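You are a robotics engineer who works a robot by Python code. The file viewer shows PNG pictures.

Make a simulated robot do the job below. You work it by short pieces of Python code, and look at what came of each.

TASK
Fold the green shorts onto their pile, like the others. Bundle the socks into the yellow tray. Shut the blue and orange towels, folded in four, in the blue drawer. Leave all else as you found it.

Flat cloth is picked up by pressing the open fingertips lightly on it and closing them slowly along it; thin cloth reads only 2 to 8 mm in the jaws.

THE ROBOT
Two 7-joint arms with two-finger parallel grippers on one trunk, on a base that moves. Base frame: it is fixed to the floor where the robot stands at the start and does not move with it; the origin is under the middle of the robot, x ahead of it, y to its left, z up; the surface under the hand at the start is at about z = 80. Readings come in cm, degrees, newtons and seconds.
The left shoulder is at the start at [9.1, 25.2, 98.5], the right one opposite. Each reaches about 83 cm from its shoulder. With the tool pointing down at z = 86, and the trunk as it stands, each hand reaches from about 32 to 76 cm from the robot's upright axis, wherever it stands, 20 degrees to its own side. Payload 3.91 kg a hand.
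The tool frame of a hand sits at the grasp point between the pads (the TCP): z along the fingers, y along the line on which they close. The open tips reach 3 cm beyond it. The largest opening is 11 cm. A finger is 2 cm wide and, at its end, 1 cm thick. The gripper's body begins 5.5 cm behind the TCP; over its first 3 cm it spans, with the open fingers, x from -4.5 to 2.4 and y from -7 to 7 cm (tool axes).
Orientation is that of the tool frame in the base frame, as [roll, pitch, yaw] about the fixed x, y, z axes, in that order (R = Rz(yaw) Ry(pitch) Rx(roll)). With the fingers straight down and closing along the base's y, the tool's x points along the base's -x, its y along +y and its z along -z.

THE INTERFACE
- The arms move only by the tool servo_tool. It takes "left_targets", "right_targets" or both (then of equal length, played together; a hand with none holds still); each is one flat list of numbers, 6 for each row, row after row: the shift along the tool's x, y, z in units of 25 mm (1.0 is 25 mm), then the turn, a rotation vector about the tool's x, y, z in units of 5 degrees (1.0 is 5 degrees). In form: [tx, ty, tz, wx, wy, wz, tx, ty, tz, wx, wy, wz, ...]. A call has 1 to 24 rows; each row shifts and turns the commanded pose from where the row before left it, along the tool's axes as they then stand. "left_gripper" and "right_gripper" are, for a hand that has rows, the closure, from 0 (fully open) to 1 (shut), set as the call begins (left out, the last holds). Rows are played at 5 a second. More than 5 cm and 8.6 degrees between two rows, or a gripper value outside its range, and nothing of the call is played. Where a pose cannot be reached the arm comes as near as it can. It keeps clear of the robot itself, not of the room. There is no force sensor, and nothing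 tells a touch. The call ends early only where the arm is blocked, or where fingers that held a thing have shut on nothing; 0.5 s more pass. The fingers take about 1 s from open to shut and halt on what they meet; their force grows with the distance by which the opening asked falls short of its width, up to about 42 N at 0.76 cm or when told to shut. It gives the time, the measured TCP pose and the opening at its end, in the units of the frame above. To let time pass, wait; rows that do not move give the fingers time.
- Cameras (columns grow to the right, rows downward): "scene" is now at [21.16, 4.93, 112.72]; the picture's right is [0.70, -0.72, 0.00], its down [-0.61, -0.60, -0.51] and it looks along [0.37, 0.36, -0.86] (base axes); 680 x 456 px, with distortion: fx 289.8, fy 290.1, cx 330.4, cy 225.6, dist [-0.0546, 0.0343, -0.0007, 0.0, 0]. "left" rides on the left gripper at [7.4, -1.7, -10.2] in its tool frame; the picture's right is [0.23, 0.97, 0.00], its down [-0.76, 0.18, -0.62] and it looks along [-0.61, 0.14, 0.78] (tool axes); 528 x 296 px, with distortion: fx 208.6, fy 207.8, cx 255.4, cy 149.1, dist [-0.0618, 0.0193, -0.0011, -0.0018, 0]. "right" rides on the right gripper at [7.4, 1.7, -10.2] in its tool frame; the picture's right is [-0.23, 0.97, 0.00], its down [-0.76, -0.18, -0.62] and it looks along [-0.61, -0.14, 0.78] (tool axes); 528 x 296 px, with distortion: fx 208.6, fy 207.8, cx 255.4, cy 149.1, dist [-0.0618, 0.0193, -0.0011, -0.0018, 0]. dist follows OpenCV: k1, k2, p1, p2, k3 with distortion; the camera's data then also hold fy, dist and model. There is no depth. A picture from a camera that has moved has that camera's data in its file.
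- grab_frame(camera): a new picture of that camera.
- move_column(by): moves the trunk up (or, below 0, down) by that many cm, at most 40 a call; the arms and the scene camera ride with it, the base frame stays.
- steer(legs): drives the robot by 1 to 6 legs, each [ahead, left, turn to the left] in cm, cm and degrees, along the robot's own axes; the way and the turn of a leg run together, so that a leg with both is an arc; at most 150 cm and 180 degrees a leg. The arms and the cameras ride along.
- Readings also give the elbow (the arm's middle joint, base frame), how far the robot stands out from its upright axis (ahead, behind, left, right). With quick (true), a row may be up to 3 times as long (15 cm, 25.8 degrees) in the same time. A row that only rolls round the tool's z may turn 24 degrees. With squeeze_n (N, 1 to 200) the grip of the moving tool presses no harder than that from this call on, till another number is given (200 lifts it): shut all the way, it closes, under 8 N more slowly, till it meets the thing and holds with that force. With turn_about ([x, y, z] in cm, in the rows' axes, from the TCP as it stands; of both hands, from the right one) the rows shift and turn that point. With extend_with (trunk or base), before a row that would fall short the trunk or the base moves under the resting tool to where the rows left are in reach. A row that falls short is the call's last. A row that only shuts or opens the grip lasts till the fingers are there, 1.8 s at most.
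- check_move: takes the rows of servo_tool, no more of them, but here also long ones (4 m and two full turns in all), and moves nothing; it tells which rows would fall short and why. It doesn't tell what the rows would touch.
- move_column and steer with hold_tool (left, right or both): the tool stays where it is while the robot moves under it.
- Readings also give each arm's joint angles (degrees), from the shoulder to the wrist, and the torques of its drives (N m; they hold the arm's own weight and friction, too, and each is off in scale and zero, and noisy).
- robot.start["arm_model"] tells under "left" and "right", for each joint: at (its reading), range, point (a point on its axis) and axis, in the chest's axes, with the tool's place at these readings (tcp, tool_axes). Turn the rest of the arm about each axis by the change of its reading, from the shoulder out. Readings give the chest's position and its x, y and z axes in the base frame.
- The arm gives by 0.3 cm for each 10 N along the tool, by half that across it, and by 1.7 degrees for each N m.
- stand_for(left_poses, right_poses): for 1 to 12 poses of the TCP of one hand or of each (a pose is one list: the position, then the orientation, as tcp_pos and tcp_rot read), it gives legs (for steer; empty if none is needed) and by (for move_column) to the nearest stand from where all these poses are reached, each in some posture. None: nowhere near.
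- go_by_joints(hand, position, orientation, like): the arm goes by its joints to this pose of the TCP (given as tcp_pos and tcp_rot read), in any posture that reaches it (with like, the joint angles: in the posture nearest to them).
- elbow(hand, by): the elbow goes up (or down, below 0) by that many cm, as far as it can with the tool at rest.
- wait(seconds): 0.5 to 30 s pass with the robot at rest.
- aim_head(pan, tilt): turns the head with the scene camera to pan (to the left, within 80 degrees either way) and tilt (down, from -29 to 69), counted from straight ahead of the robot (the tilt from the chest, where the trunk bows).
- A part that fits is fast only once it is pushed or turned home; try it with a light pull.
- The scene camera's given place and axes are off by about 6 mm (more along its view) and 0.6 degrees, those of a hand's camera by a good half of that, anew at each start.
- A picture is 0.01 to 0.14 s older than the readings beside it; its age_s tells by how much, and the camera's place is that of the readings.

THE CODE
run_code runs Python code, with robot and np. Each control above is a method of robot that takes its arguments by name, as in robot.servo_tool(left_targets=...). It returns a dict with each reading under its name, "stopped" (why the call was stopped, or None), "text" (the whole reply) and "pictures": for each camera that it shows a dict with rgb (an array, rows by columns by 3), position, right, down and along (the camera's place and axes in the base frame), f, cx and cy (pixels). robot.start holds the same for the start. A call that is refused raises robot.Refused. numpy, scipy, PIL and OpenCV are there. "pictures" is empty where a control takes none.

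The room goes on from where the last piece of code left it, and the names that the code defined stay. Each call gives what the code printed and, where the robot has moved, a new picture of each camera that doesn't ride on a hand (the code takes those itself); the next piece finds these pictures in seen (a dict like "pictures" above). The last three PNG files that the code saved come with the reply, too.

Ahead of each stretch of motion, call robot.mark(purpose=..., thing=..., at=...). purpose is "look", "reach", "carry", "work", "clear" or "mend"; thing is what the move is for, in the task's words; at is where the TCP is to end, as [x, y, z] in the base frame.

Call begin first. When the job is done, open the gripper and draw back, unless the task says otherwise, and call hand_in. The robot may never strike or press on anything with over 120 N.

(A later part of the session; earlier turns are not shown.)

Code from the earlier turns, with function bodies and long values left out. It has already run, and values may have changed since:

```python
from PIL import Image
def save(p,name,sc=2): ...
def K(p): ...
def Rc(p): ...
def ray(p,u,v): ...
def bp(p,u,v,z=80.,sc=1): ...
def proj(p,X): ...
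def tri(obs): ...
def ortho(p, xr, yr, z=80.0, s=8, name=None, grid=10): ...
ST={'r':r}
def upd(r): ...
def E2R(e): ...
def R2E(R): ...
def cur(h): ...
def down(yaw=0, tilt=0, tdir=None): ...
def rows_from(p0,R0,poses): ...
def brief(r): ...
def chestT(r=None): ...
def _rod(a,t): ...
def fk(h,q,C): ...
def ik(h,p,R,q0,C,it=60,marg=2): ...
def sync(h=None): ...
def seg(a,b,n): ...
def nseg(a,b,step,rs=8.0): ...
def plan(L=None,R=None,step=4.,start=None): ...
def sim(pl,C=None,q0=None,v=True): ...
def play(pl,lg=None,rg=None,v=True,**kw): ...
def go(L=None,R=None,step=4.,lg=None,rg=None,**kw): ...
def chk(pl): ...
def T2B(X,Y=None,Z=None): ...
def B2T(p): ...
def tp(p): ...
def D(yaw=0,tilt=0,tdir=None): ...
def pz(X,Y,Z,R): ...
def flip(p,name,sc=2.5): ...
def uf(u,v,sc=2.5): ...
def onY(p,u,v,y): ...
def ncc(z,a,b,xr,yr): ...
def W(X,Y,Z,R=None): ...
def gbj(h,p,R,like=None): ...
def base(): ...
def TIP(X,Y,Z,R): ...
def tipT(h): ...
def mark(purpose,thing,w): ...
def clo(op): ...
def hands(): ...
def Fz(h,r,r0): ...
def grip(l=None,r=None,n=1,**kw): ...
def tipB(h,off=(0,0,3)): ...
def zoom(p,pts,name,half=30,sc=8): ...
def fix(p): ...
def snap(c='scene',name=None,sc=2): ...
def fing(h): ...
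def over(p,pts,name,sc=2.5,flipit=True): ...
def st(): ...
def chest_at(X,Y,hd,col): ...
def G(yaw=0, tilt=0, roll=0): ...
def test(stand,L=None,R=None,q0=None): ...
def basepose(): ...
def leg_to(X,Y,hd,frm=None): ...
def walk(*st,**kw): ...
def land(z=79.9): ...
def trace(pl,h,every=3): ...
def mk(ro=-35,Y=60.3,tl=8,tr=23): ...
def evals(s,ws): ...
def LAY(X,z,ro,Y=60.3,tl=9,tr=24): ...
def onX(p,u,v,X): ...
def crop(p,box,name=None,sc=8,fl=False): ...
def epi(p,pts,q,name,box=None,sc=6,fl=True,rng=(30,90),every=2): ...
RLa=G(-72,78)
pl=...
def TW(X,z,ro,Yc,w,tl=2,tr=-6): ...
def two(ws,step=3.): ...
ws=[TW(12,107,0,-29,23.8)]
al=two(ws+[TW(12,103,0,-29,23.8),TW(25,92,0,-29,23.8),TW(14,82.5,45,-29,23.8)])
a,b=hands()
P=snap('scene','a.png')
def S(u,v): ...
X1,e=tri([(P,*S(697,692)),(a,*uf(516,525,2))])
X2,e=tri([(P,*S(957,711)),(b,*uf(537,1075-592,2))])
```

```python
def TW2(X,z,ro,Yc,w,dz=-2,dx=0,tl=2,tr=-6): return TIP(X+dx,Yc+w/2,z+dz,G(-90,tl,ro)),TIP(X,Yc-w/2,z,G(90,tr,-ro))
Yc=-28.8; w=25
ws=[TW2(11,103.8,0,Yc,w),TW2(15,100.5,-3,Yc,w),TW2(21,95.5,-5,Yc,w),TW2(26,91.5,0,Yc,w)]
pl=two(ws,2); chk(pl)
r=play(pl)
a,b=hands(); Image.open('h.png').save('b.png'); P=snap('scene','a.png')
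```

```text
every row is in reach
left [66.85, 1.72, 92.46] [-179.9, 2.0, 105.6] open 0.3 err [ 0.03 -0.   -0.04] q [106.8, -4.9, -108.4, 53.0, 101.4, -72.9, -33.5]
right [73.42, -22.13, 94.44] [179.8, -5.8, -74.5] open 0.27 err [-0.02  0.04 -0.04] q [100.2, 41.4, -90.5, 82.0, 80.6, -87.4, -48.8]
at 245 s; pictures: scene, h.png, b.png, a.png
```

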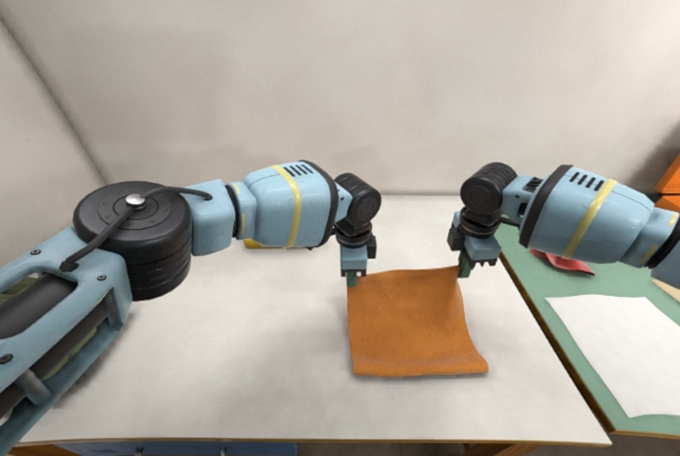

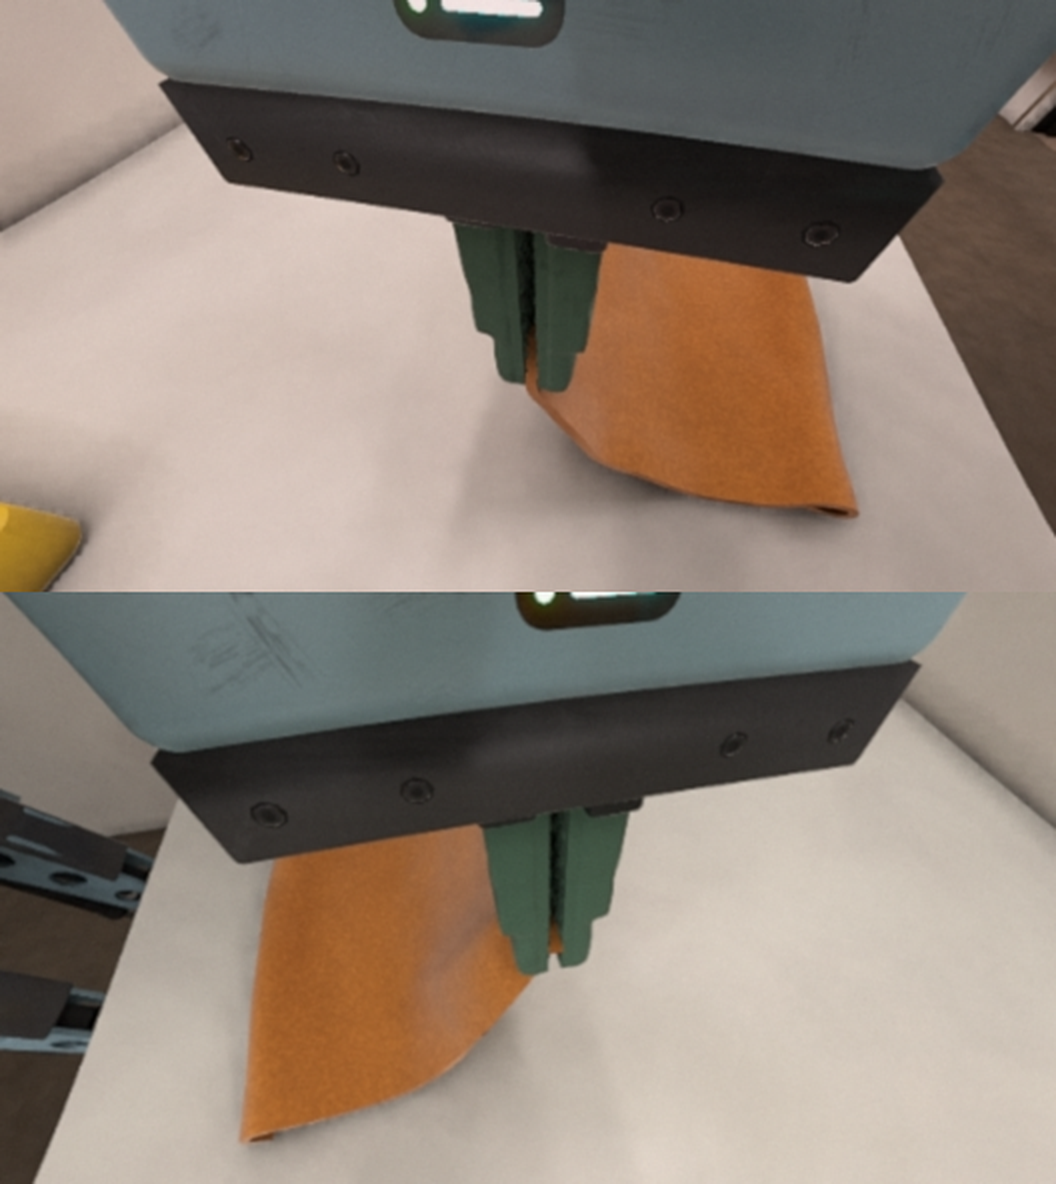

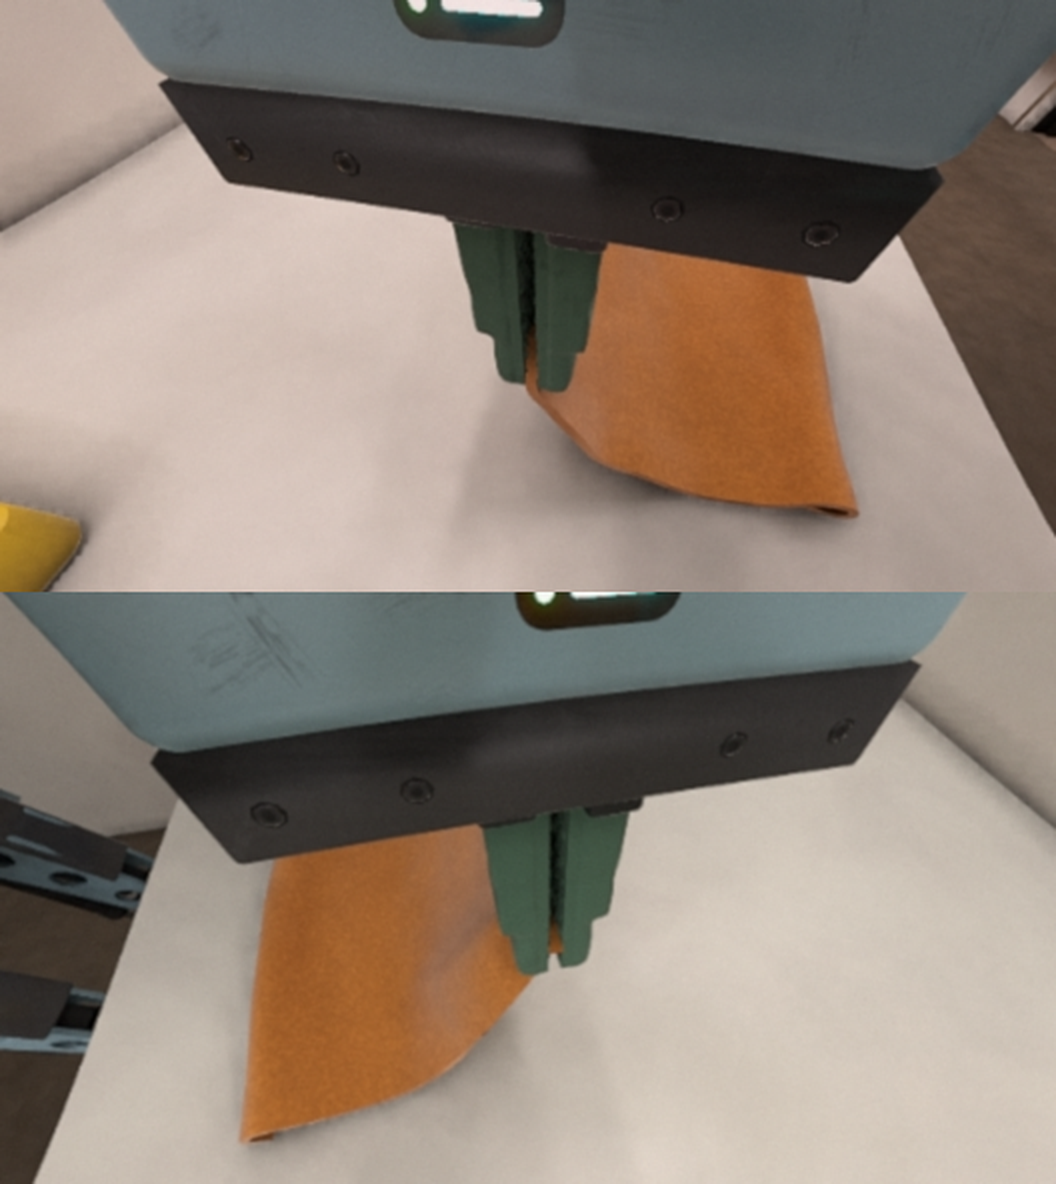

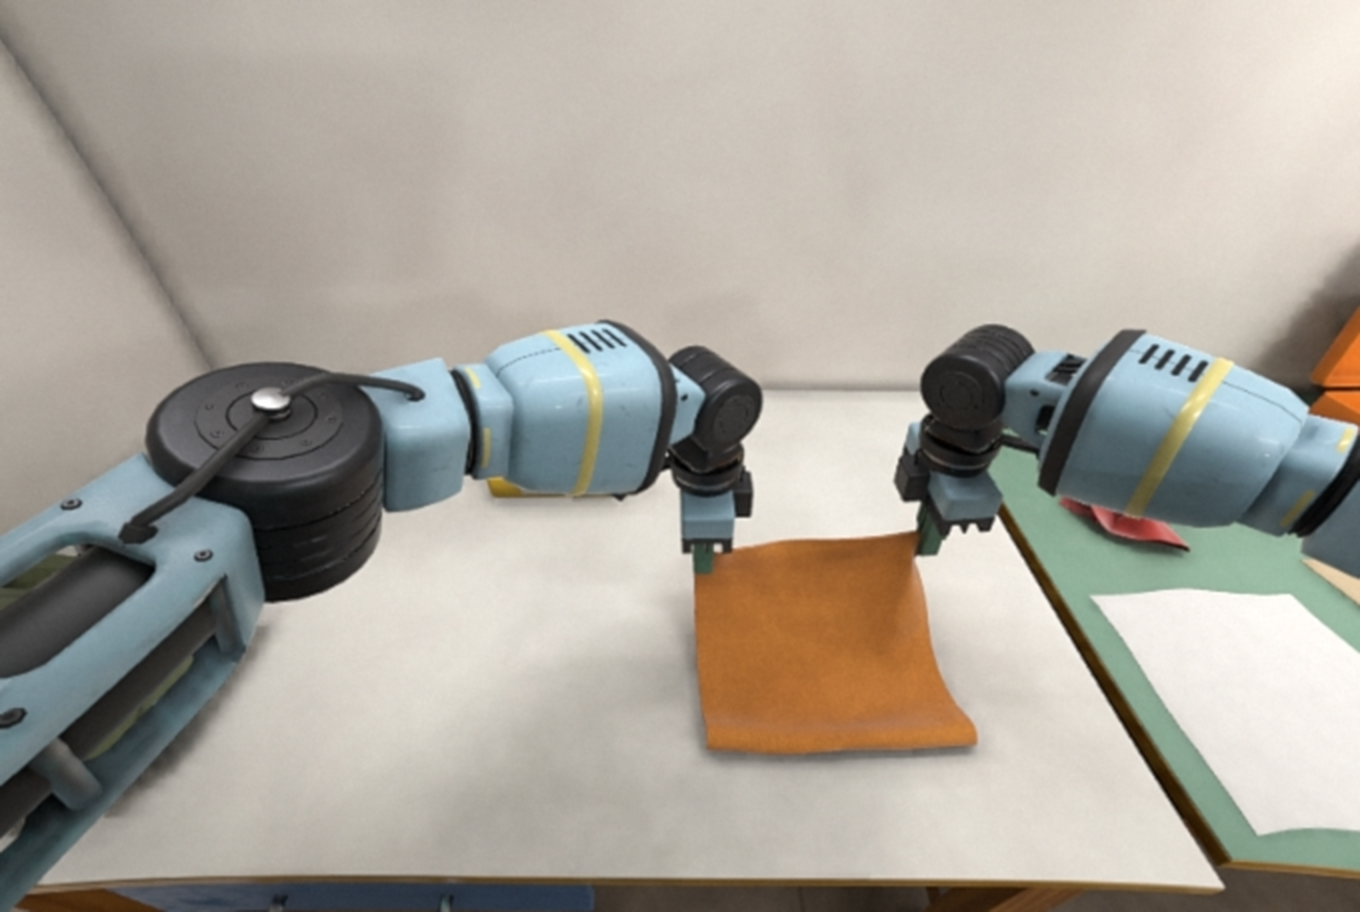

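```python
ws=[TW2(29,94,12,Yc,w),TW2(33,93,22,Yc,w)]
pl=two(ws,1.5); sim(pl); chk(pl)
mark('mend','the orange towel',ws[-1][1])
r=play(pl)
a,b=hands(); P=snap('scene'); ortho(tp(P),(0,45),(-55,-5),z=80.1,s=16,name='b.png',grid=5);
```

```text
left 6 rows worst 0.0 0.0 q [ 111.   -5. -115.   58.   85.  -58.  -22.] elb [ 42.  20. 121.]
right 6 rows worst 0.0 0.0 q [100.  43. -90.  86.  64. -72. -42.] elb [ 53. -45. 117.]
every row is in reach
left [72.6, 3.3, 93.76] [158.2, 1.7, 104.9] open 0.27 err [ 0.12  0.01 -0.02] q [110.4, -5.0, -115.2, 57.1, 85.8, -58.6, -22.5]
right [79.08, -20.51, 95.8] [-158.0, -5.4, -76.8] open 0.27 err [-0.03  0.08  0.03] q [100.2, 43.0, -91.0, 85.5, 64.6, -71.9, -41.5]
at 248 s; pictures: scene, h.png, b.png
```

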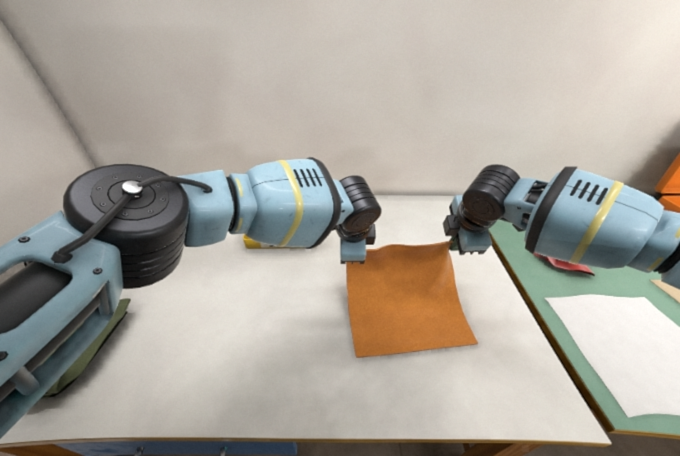

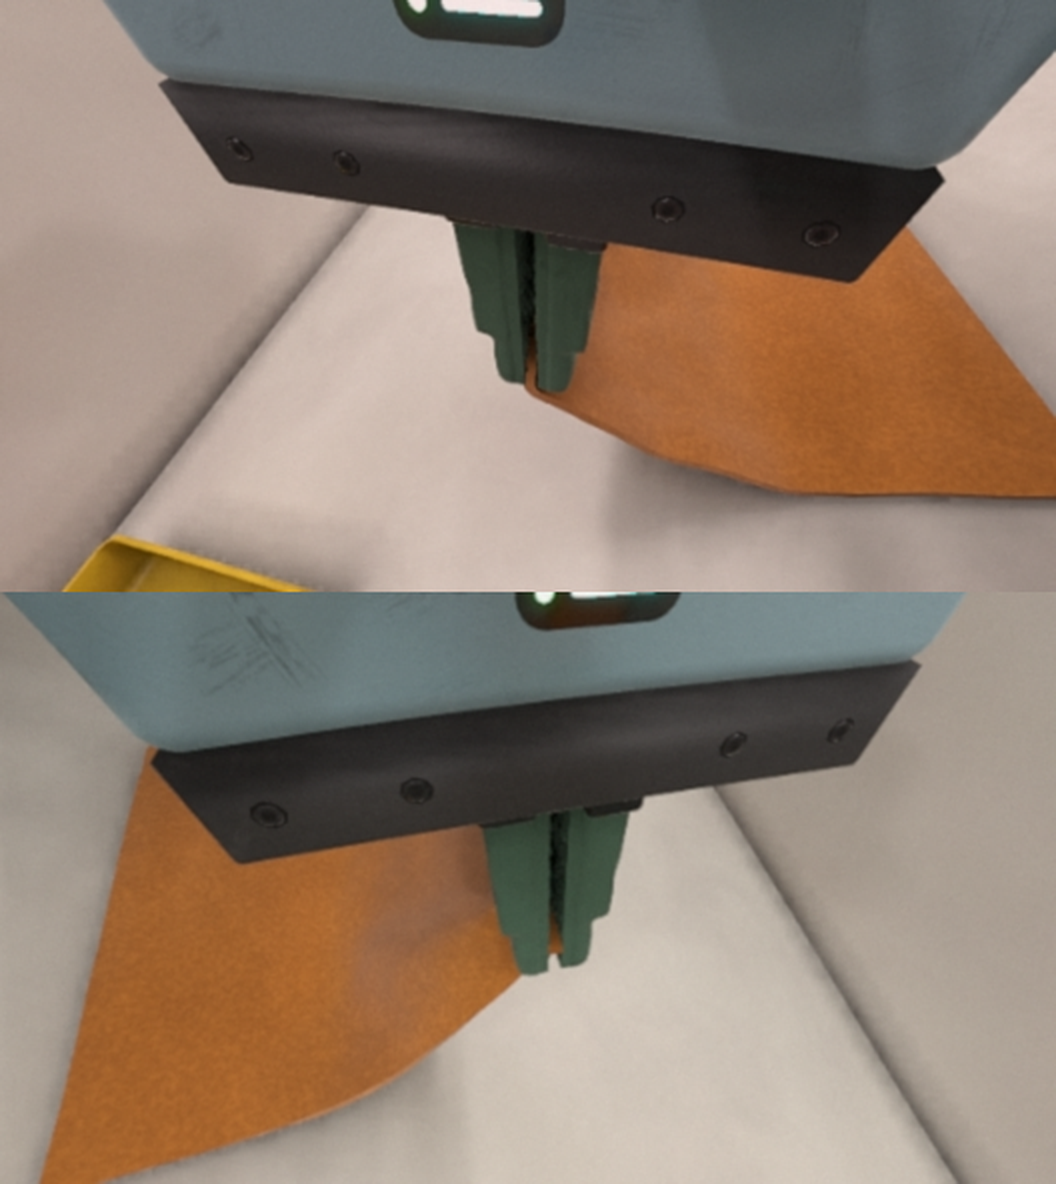

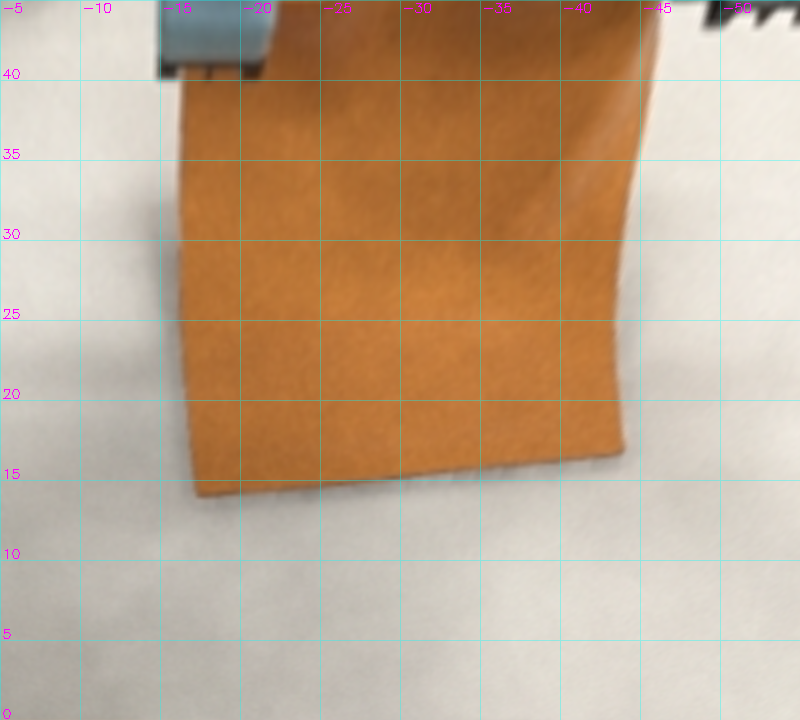

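```python
def HL(X,Y,z,ro,tl=2,yaw=0): return TIP(X,Y,z,G(-90+yaw,tl,ro))
def HR(X,Y,z,ro,tl=-6,yaw=0): return TIP(X,Y,z,G(90+yaw,tl,-ro))
L=[HL(28,-16.8,90.3,25,yaw=3),HL(22,-17.5,88.5,35,yaw=5),HL(17.7,-18,85,45,yaw=5),HL(16,-18.3,82.4,50,yaw=5)]
R=[HR(30,-41.8,92,25,yaw=3),HR(24,-42.5,90,35,yaw=5),HR(19.3,-43,85.8,45,yaw=5),HR(17.3,-43.3,82.5,50,yaw=5)]
pl=plan(L=L,R=R,step=2); sim(pl); chk(pl)
mark('work','the orange towel',R[-1])
r=play(pl)
a,b=hands(); P=snap('scene'); ortho(tp(P),(0,45),(-55,-5),z=80.5,s=16,name='b.png',grid=5);
```

```text
left 14 rows worst 0.0 0.0 q [ 107.  -17. -135.   95.   40.  -78.   52.] elb [ 42.  14. 118.]
right 14 rows worst 0.0 0.0 q [ 73.  66. -99. 122.  -4. -58.   3.] elb [ 43. -57. 111.]
every row is in reach
left [55.59, -3.74, 84.26] [130.0, 1.2, 109.1] open 0.27 err [ 0.03 -0.06 -0.07] q [97.7, -8.7, -124.9, 95.2, 30.0, -86.3, 40.3]
right [63.36, -27.09, 84.41] [-129.9, -3.7, -73.9] open 0.27 err [-0.07  0.14 -0.01] q [72.9, 66.3, -98.9, 122.9, -4.2, -58.4, 2.6]
at 251 s; pictures: scene, h.png, b.png
```

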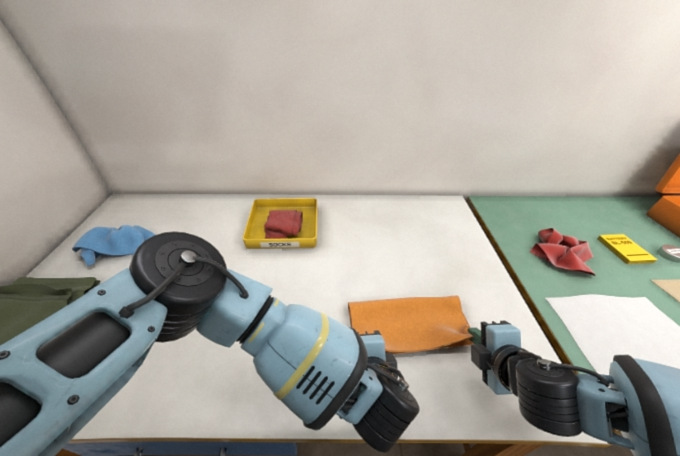

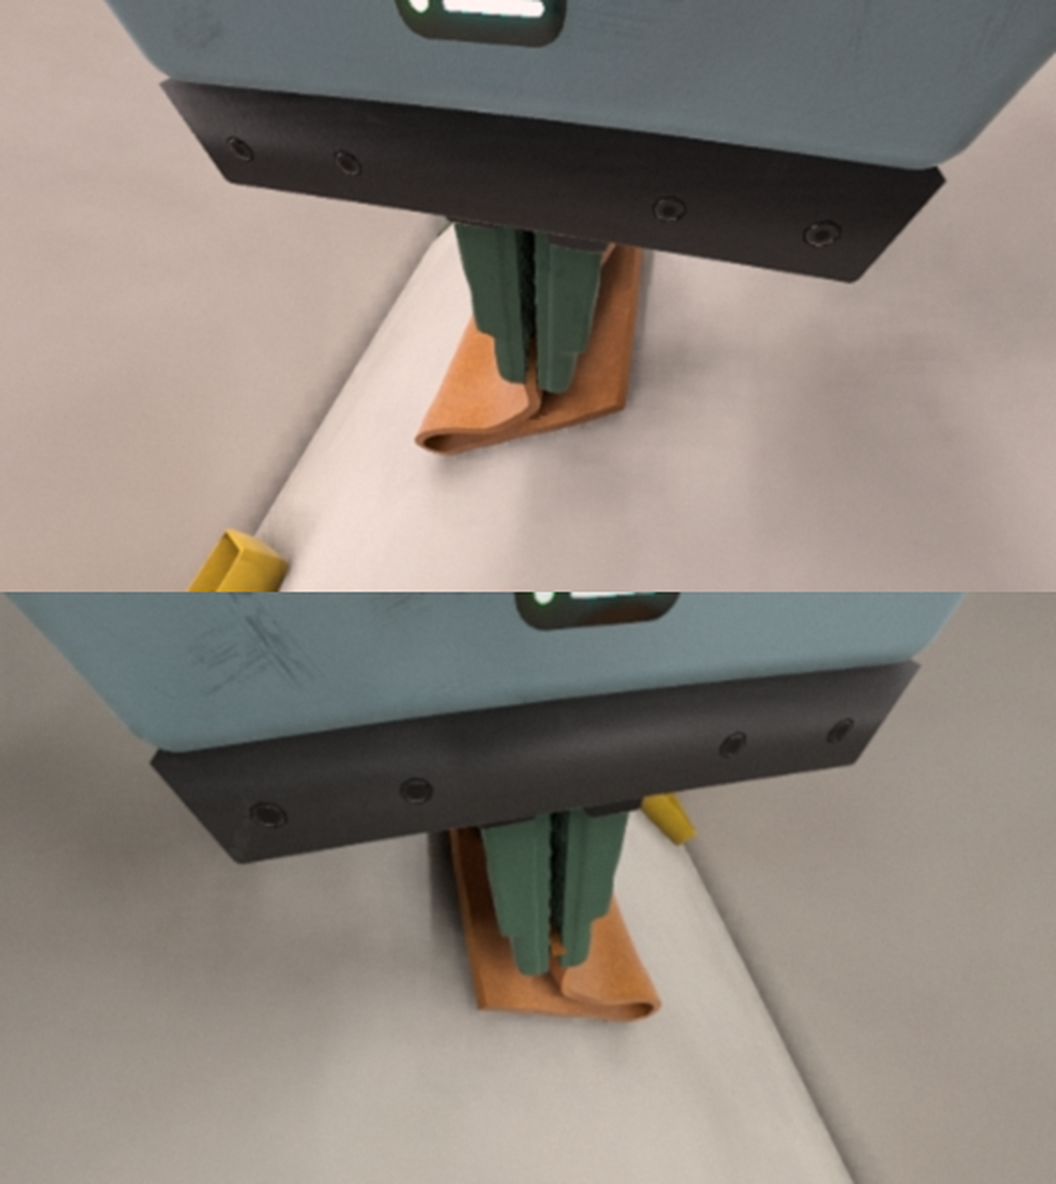

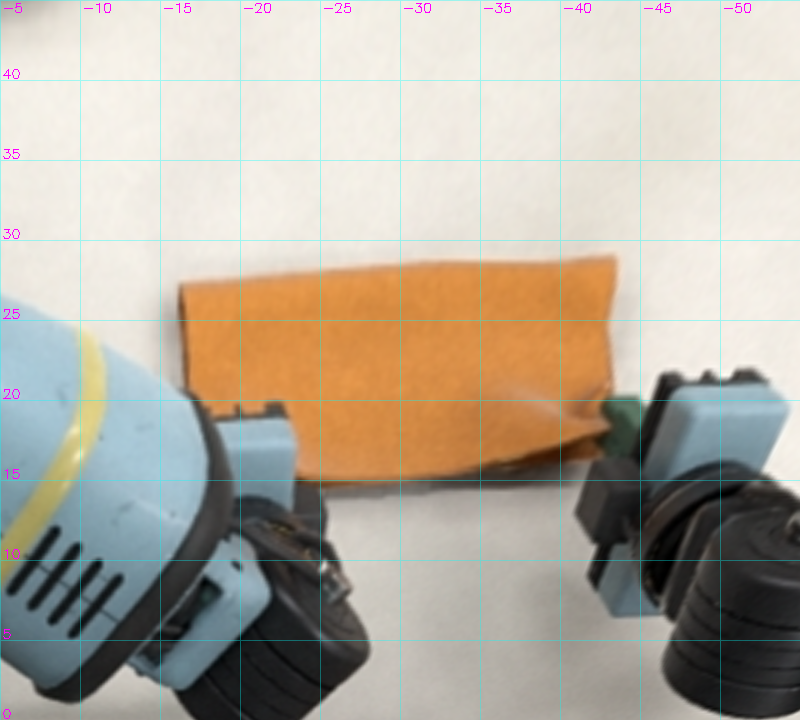

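```python
r=go(L=[HL(16.5,-18.3,82.3,50,yaw=5)],R=[HR(17.9,-43.3,82.3,50,yaw=5)],v=False)
mark('clear','the orange towel',HL(20,10,95,10))
r=grip(clo(2.2),clo(2.2))
pl=plan(L=[HL(13,-16,85,48,yaw=5),TIP(26,18,96,G(-20,15,10))],R=[HR(15,-46,85,48,yaw=5),TIP(12,-48,96,G(60,0,-10))],step=[2,4.5]); trace(pl,'left');sim(pl); chk(pl)
r=play(pl)
P=snap('scene','a.png'); ortho(tp(P),(0,45),(-55,-5),z=80.5,s=16,name='b.png',grid=5);
```

```text
t 251.9 open 2.19 2.19 None
0 0.0 [  97.   -6. -123.   99.   29.  -88.   39.] elb [  6.   7. 113.] wr [ -1. -18.  98.]
3 0.0 [ 101.    4. -119.  111.   33.  -91.   44.] elb [  7.  13. 115.] wr [ -1. -14. 102.]
6 0.0 [ 106.   26. -112.  117.   43.  -84.   46.] elb [  5.  26. 118.] wr [  6.  -3. 108.]
9 0.0 [ 110.   44. -105.  112.   60.  -75.   40.] elb [  0.  35. 121.] wr [ 14.   8. 113.]
11 0.0 [ 112.   52. -101.  101.   74.  -73.   32.] elb [ -3.  38. 122.] wr [ 19.  16. 117.]
left 12 rows worst 0.0 0.0 q [ 112.   52. -101.  101.   74.  -73.   32.] elb [ 25.  46. 122.]
right 12 rows worst 0.0 0.0 q [ 98.  73. -85. 123.  75. -86.  -9.] elb [ 43. -59. 119.]
every row is in reach
left [56.85, 34.18, 98.85] [169.8, 14.7, 172.8] open 2.19 err [-0.02 -0.06 -0.  ] q [111.2, 51.6, -100.8, 101.3, 73.8, -73.4, 31.8]
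right [61.24, -32.5, 98.97] [-170.1, 0.1, -104.1] open 2.19 err [-0.08  0.03  0.02] q [96.8, 72.8, -83.1, 123.6, 75.3, -86.8, -9.4]
at 255 s; pictures: scene, a.png, b.png
```

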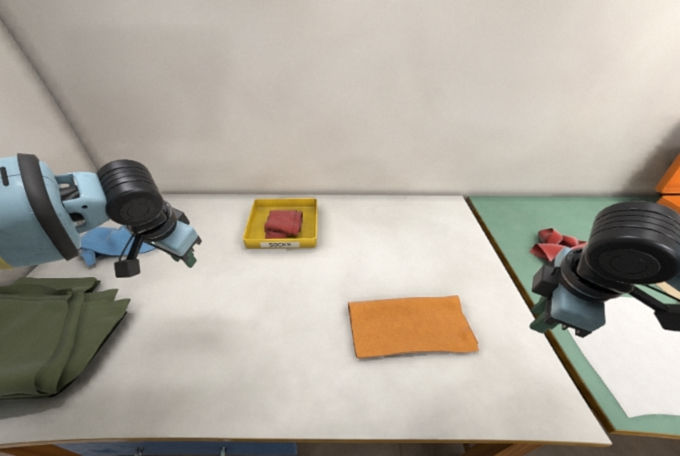

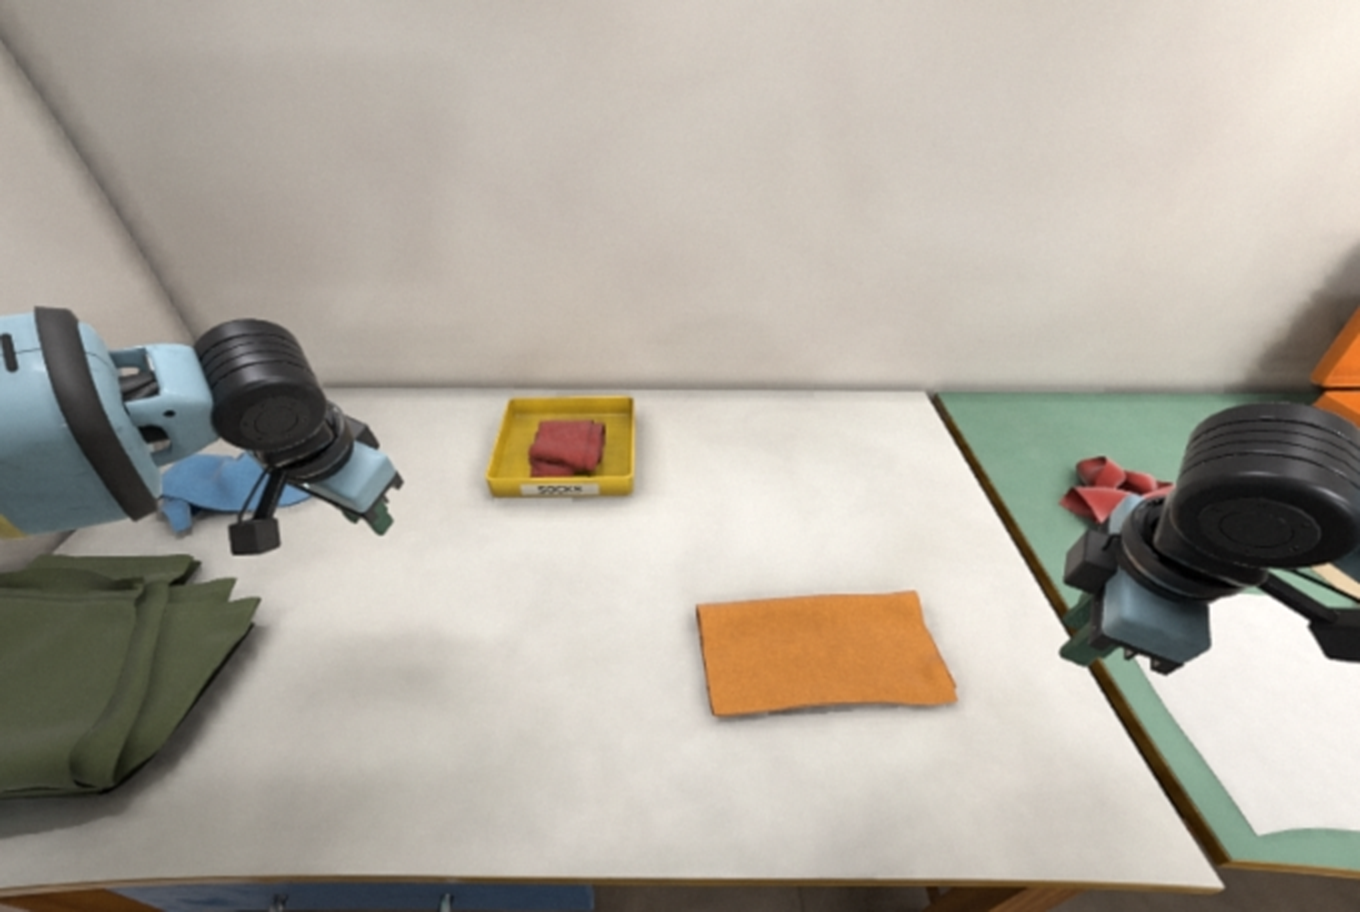

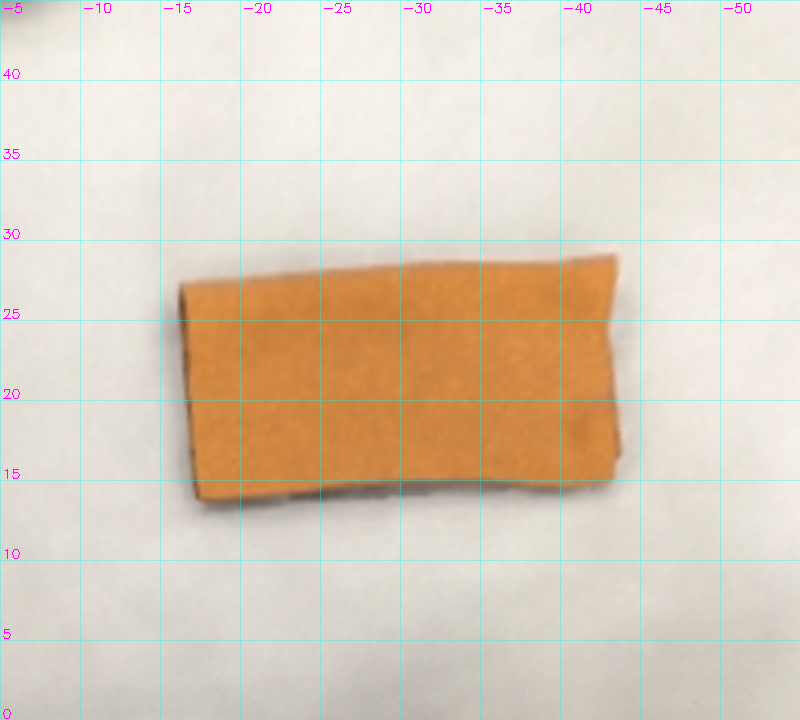

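```python
RB=G(-10,20,3)
mark('reach','the blue towel',TIP(47.6,38.3,80,RB))
r=walk((-17,1,0))
pl=plan(L=[TIP(46.5,37.5,86,RB)]); trace(pl,'left'); chk(pl)
r=play(pl,lg=clo(4.5)); print(B2T(r['left_elbow']))
a=snap('left'); flip(a,'h.png'); ortho(tp(a),(35,65),(25,65),z=80.1,s=22,name='b.png',grid=5);
```

```text
walk [[12.8, 12.5, 0.1]] None -> [-16.94   0.72   0.12] tips [38.84 30.52 95.89] [ 25.   -35.36  96.  ] open 2.19 2.19
0 0.0 [ 108.   51. -101.   96.   73.  -68.   30.] elb [ 10.  50. 120.] wr [ 34.  31. 114.]
3 0.0 [  99.   47. -100.   74.   78.  -54.   21.] elb [ 12.  48. 116.] wr [ 39.  38. 107.]
every row is in reach
left [71.19, 58.71, 88.82] [176.6, 19.9, -175.5] open 4.48 err [-0.03  0.01  0.  ] q [98.4, 47.2, -99.9, 73.5, 77.6, -54.0, 21.7]
[ 11.58  48.28 116.3 ]
at 258 s; pictures: scene, h.png, b.png
```

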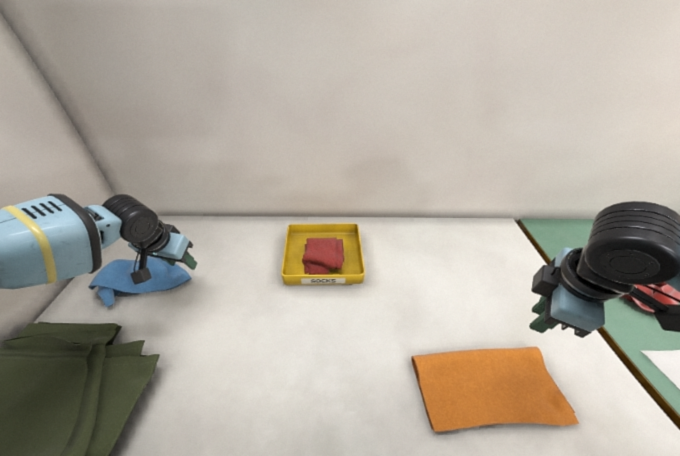

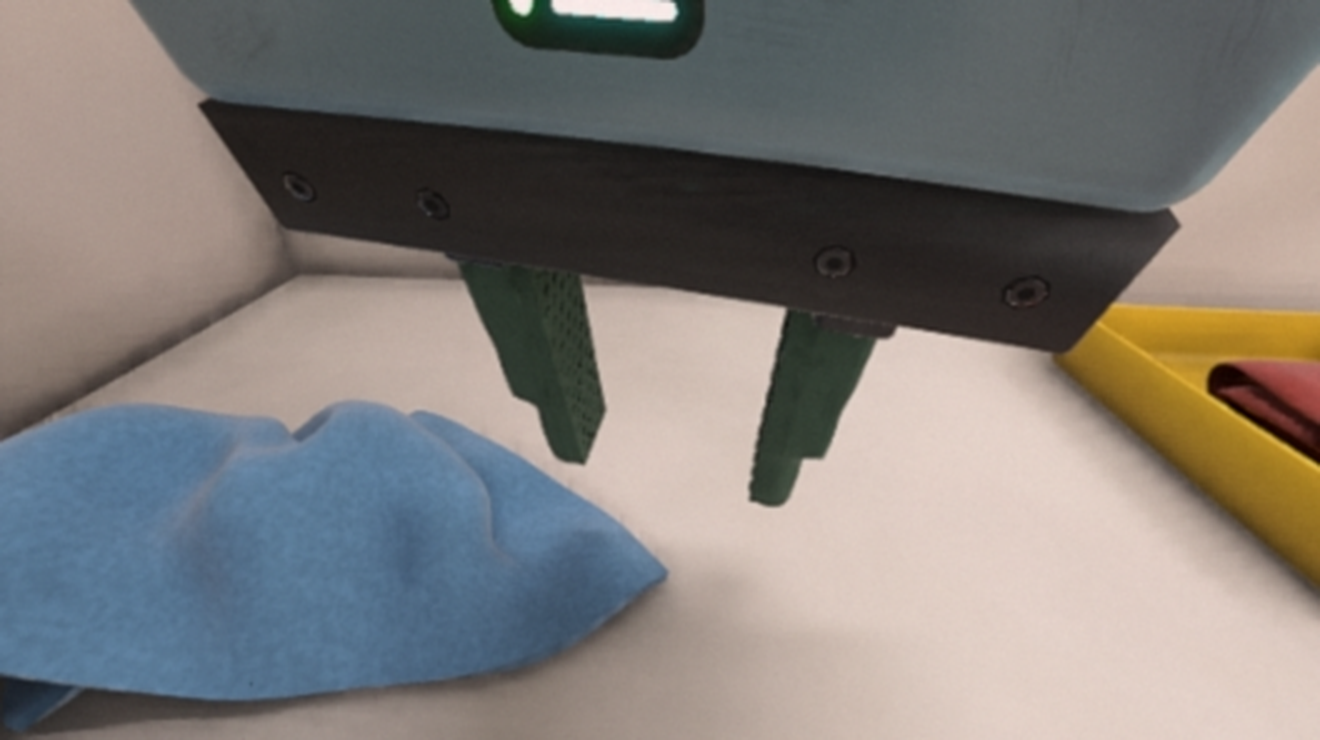

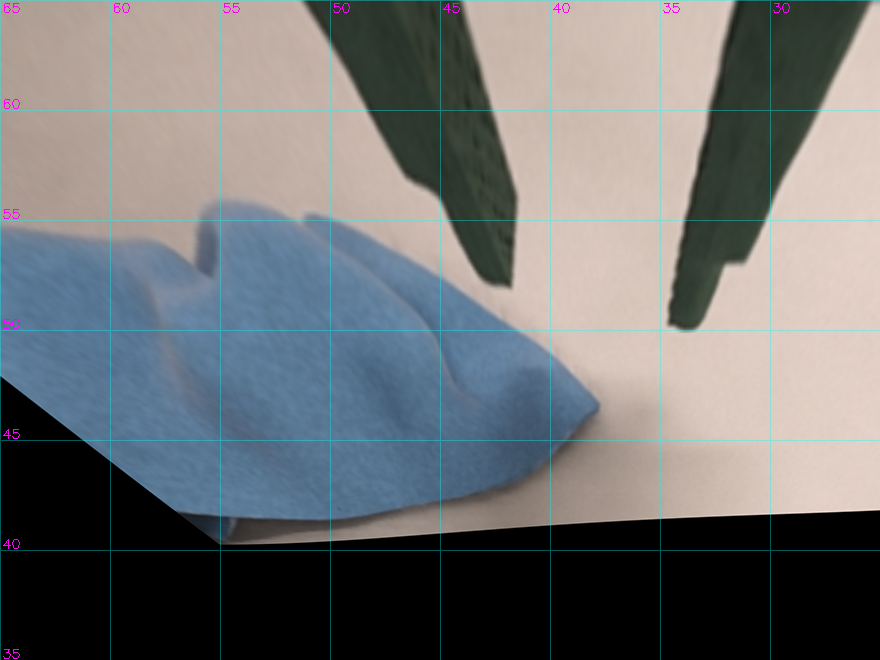

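```python
RB=G(2,14,3); r0=ST['r']
r=go(L=[TIP(46.8,39.3,82,RB),TIP(46.8,39.3,79.8,RB)],step=[2.5,1.2],v=False); st()
a=snap('left'); flip(a,'a.png')
r=grip(l=1,squeeze_n=25); st()
a=snap('left'); flip(a,'h.png')
```

```text
[('l', array([46.81, 39.31, 80.26]), np.float64(0.45), array([ 1.3, -0.6,  5.5])), ('r', array([ 24.89, -35.45,  95.98]), np.float64(-0.02), array([ 0.5,  0.8, -0.8]))]
t 261.8 open 0.38 2.19 None
[('l', array([46.82, 39.33, 80.33]), np.float64(0.52), array([2.1, 1.1, 6.6])), ('r', array([ 24.9 , -35.42,  95.99]), np.float64(-0.01), array([ 1.1,  1.8, -1.9]))]
at 262 s; pictures: scene, a.png, h.png
```

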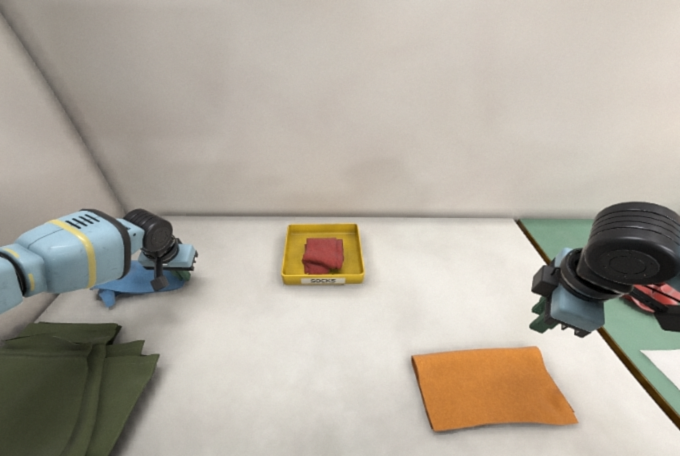

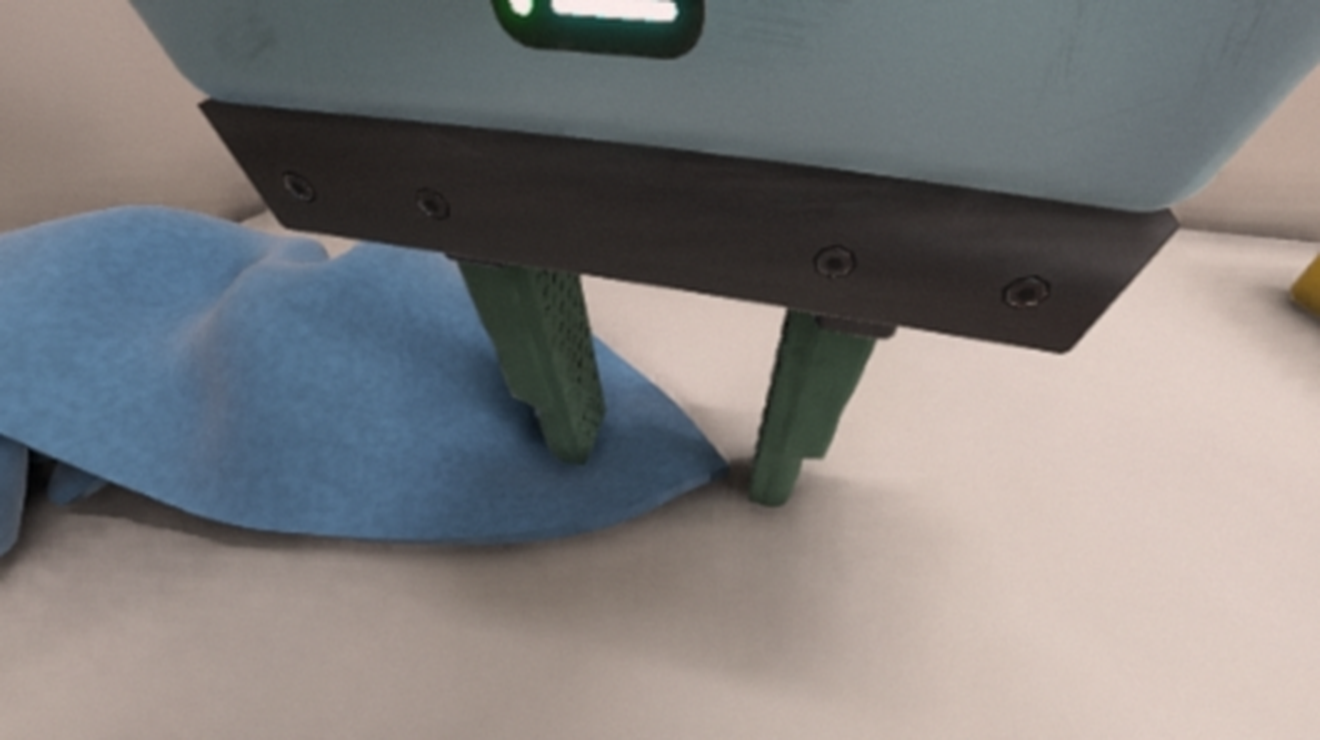

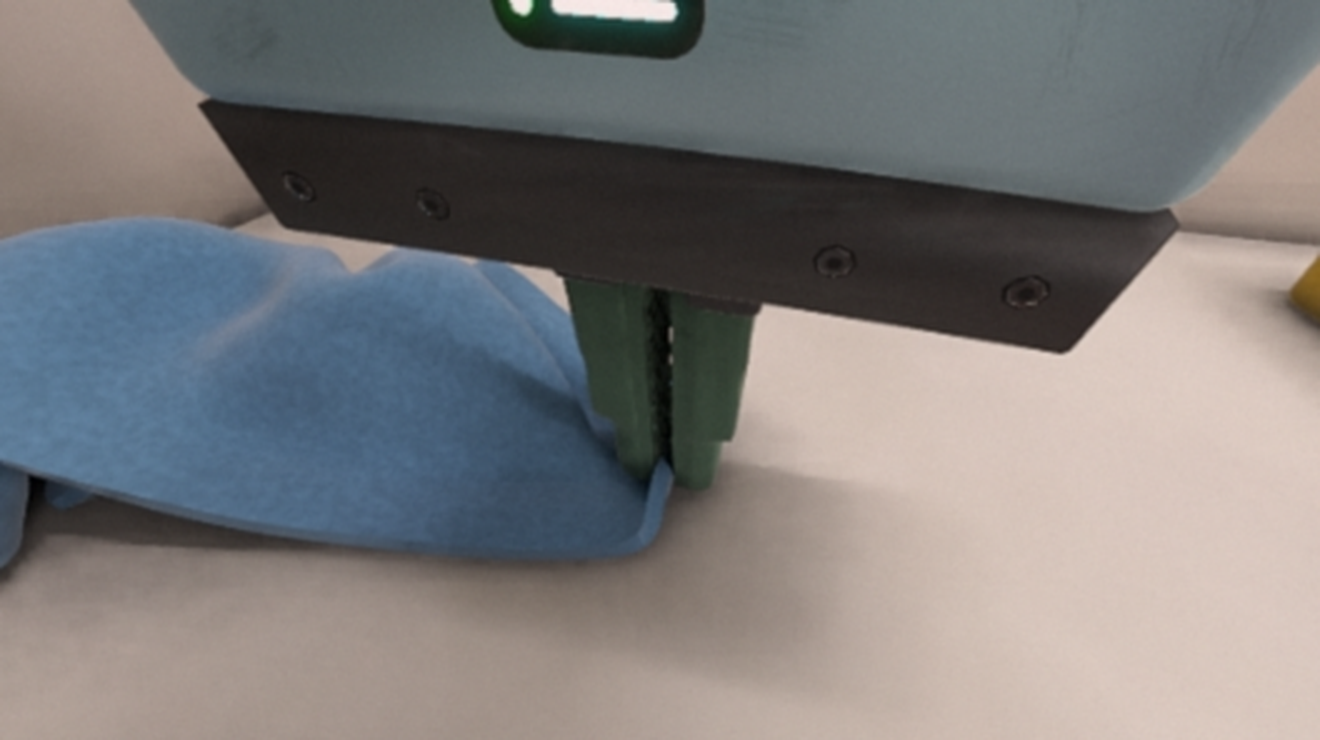

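```python
mark('carry','the blue towel',TIP(24,13,124,RB))
pl=plan(L=[TIP(46.8,40,87,G(0,14,8)),TIP(46,41,105,G(-15,20,15)),TIP(44,33,121,G(-50,25,15)),TIP(37,16,124,G(-85,28,10))],step=[2.5,4,4,3.5]); trace(pl,'left'); chk(pl)
r=play(pl)
r=walk((-30,-2,0))
P=snap('scene','a.png')
```

```text
0 0.0 [ 95.  40. -99.  60.  79. -59.  27.] elb [ 14.  45. 114.] wr [ 42.  38. 103.]
3 0.0 [ 104.   45. -100.   71.   76.  -66.   27.] elb [ 12.  47. 119.] wr [ 41.  37. 112.]
6 0.0 [114.  52. -98.  82.  75. -73.  19.] elb [ 10.  50. 123.] wr [ 38.  38. 122.]
9 0.0 [122.  54. -94.  86.  83. -77.   1.] elb [  8.  51. 126.] wr [ 36.  37. 131.]
12 0.0 [128.  52. -87.  83.  95. -82. -21.] elb [  9.  50. 129.] wr [ 34.  37. 140.]
15 0.0 [128.  48. -83.  87. 104. -83. -28.] elb [ 10.  49. 130.] wr [ 33.  32. 142.]
18 0.0 [127.  41. -79.  87. 112. -85. -36.] elb [ 13.  45. 130.] wr [ 33.  26. 143.]
every row is in reach
left [67.8, 36.78, 126.63] [168.7, 27.4, 105.0] open 0.38 err [-0.09 -0.07  0.02] q [128.4, 41.1, -80.7, 87.0, 113.3, -84.4, -36.4]
walk [[-13.1, -2.7, -0.1]] None -> [-29.61  -2.08  -0.12] tips [ 23.78  12.98 124.08] [ 11.71 -38.35  96.07] open 0.38 2.19
at 268 s; pictures: scene, a.png
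```

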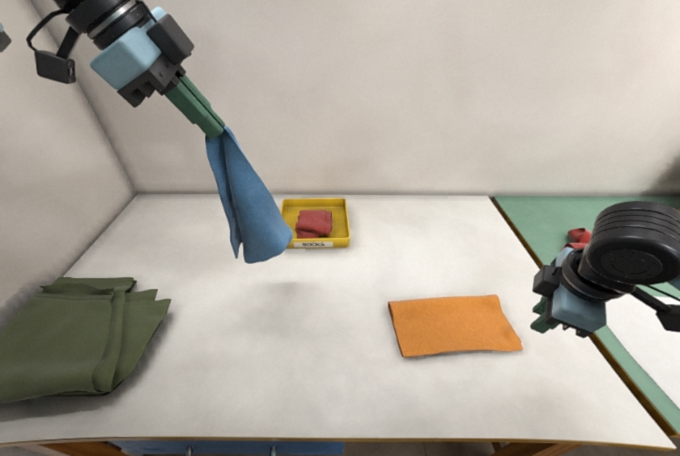

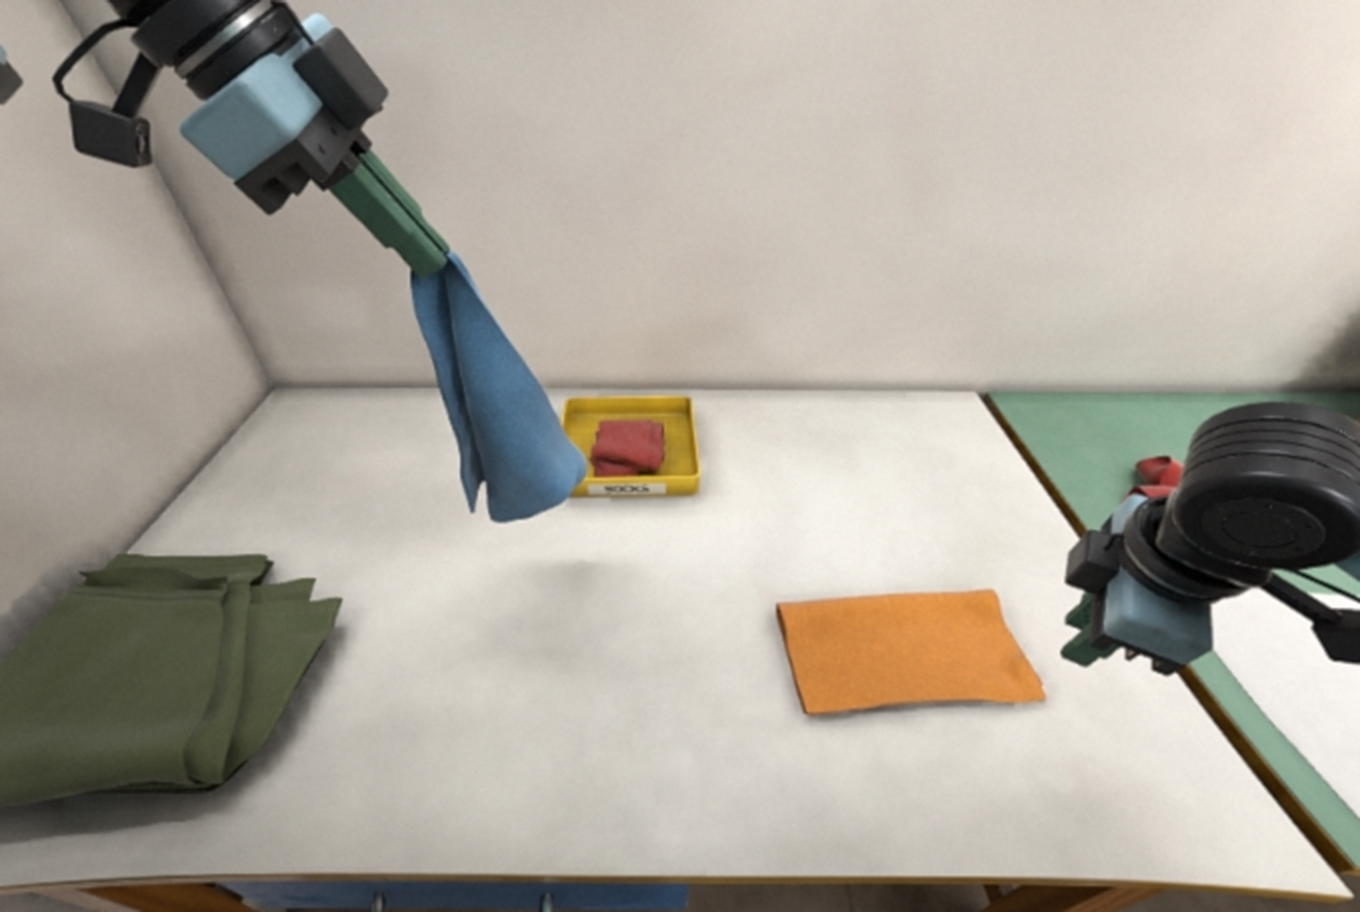

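```python
mark('reach','the blue towel',TIP(24,8,102,RB))
RRa=G(72,65)
pl=plan(R=[TIP(20,-9,104,RRa)]); trace(pl,'right'); chk(pl)
r=play(pl,rg=clo(3.5))
a,b=hands(); P=snap('scene'); crop(P,(190,115,310,275),'a.png',6); crop(b,(190,90,370,296),'b.png',5,True);
```

```text
0 0.0 [ 97.  72. -81. 124.  79. -81.  -9.] elb [-13. -58. 119.] wr [  9. -36. 118.]
3 0.0 [ 94.  68. -77. 122.  86. -63. -11.] elb [-11. -57. 118.] wr [ 10. -34. 118.]
6 0.0 [ 88.  60. -74. 118.  93. -44. -18.] elb [ -8. -55. 115.] wr [ 12. -31. 116.]
8 0.0 [ 82.  53. -71. 113. 101. -32. -29.] elb [ -5. -52. 112.] wr [ 14. -28. 113.]
every row is in reach
right [59.13, 4.4, 105.23] [-179.9, 64.8, -92.7] open 3.48 err [ 0.13  0.06 -0.04] q [81.7, 52.5, -70.3, 113.0, 99.7, -32.8, -27.7]
at 271 s; pictures: scene, h.png, a.png, b.png
```

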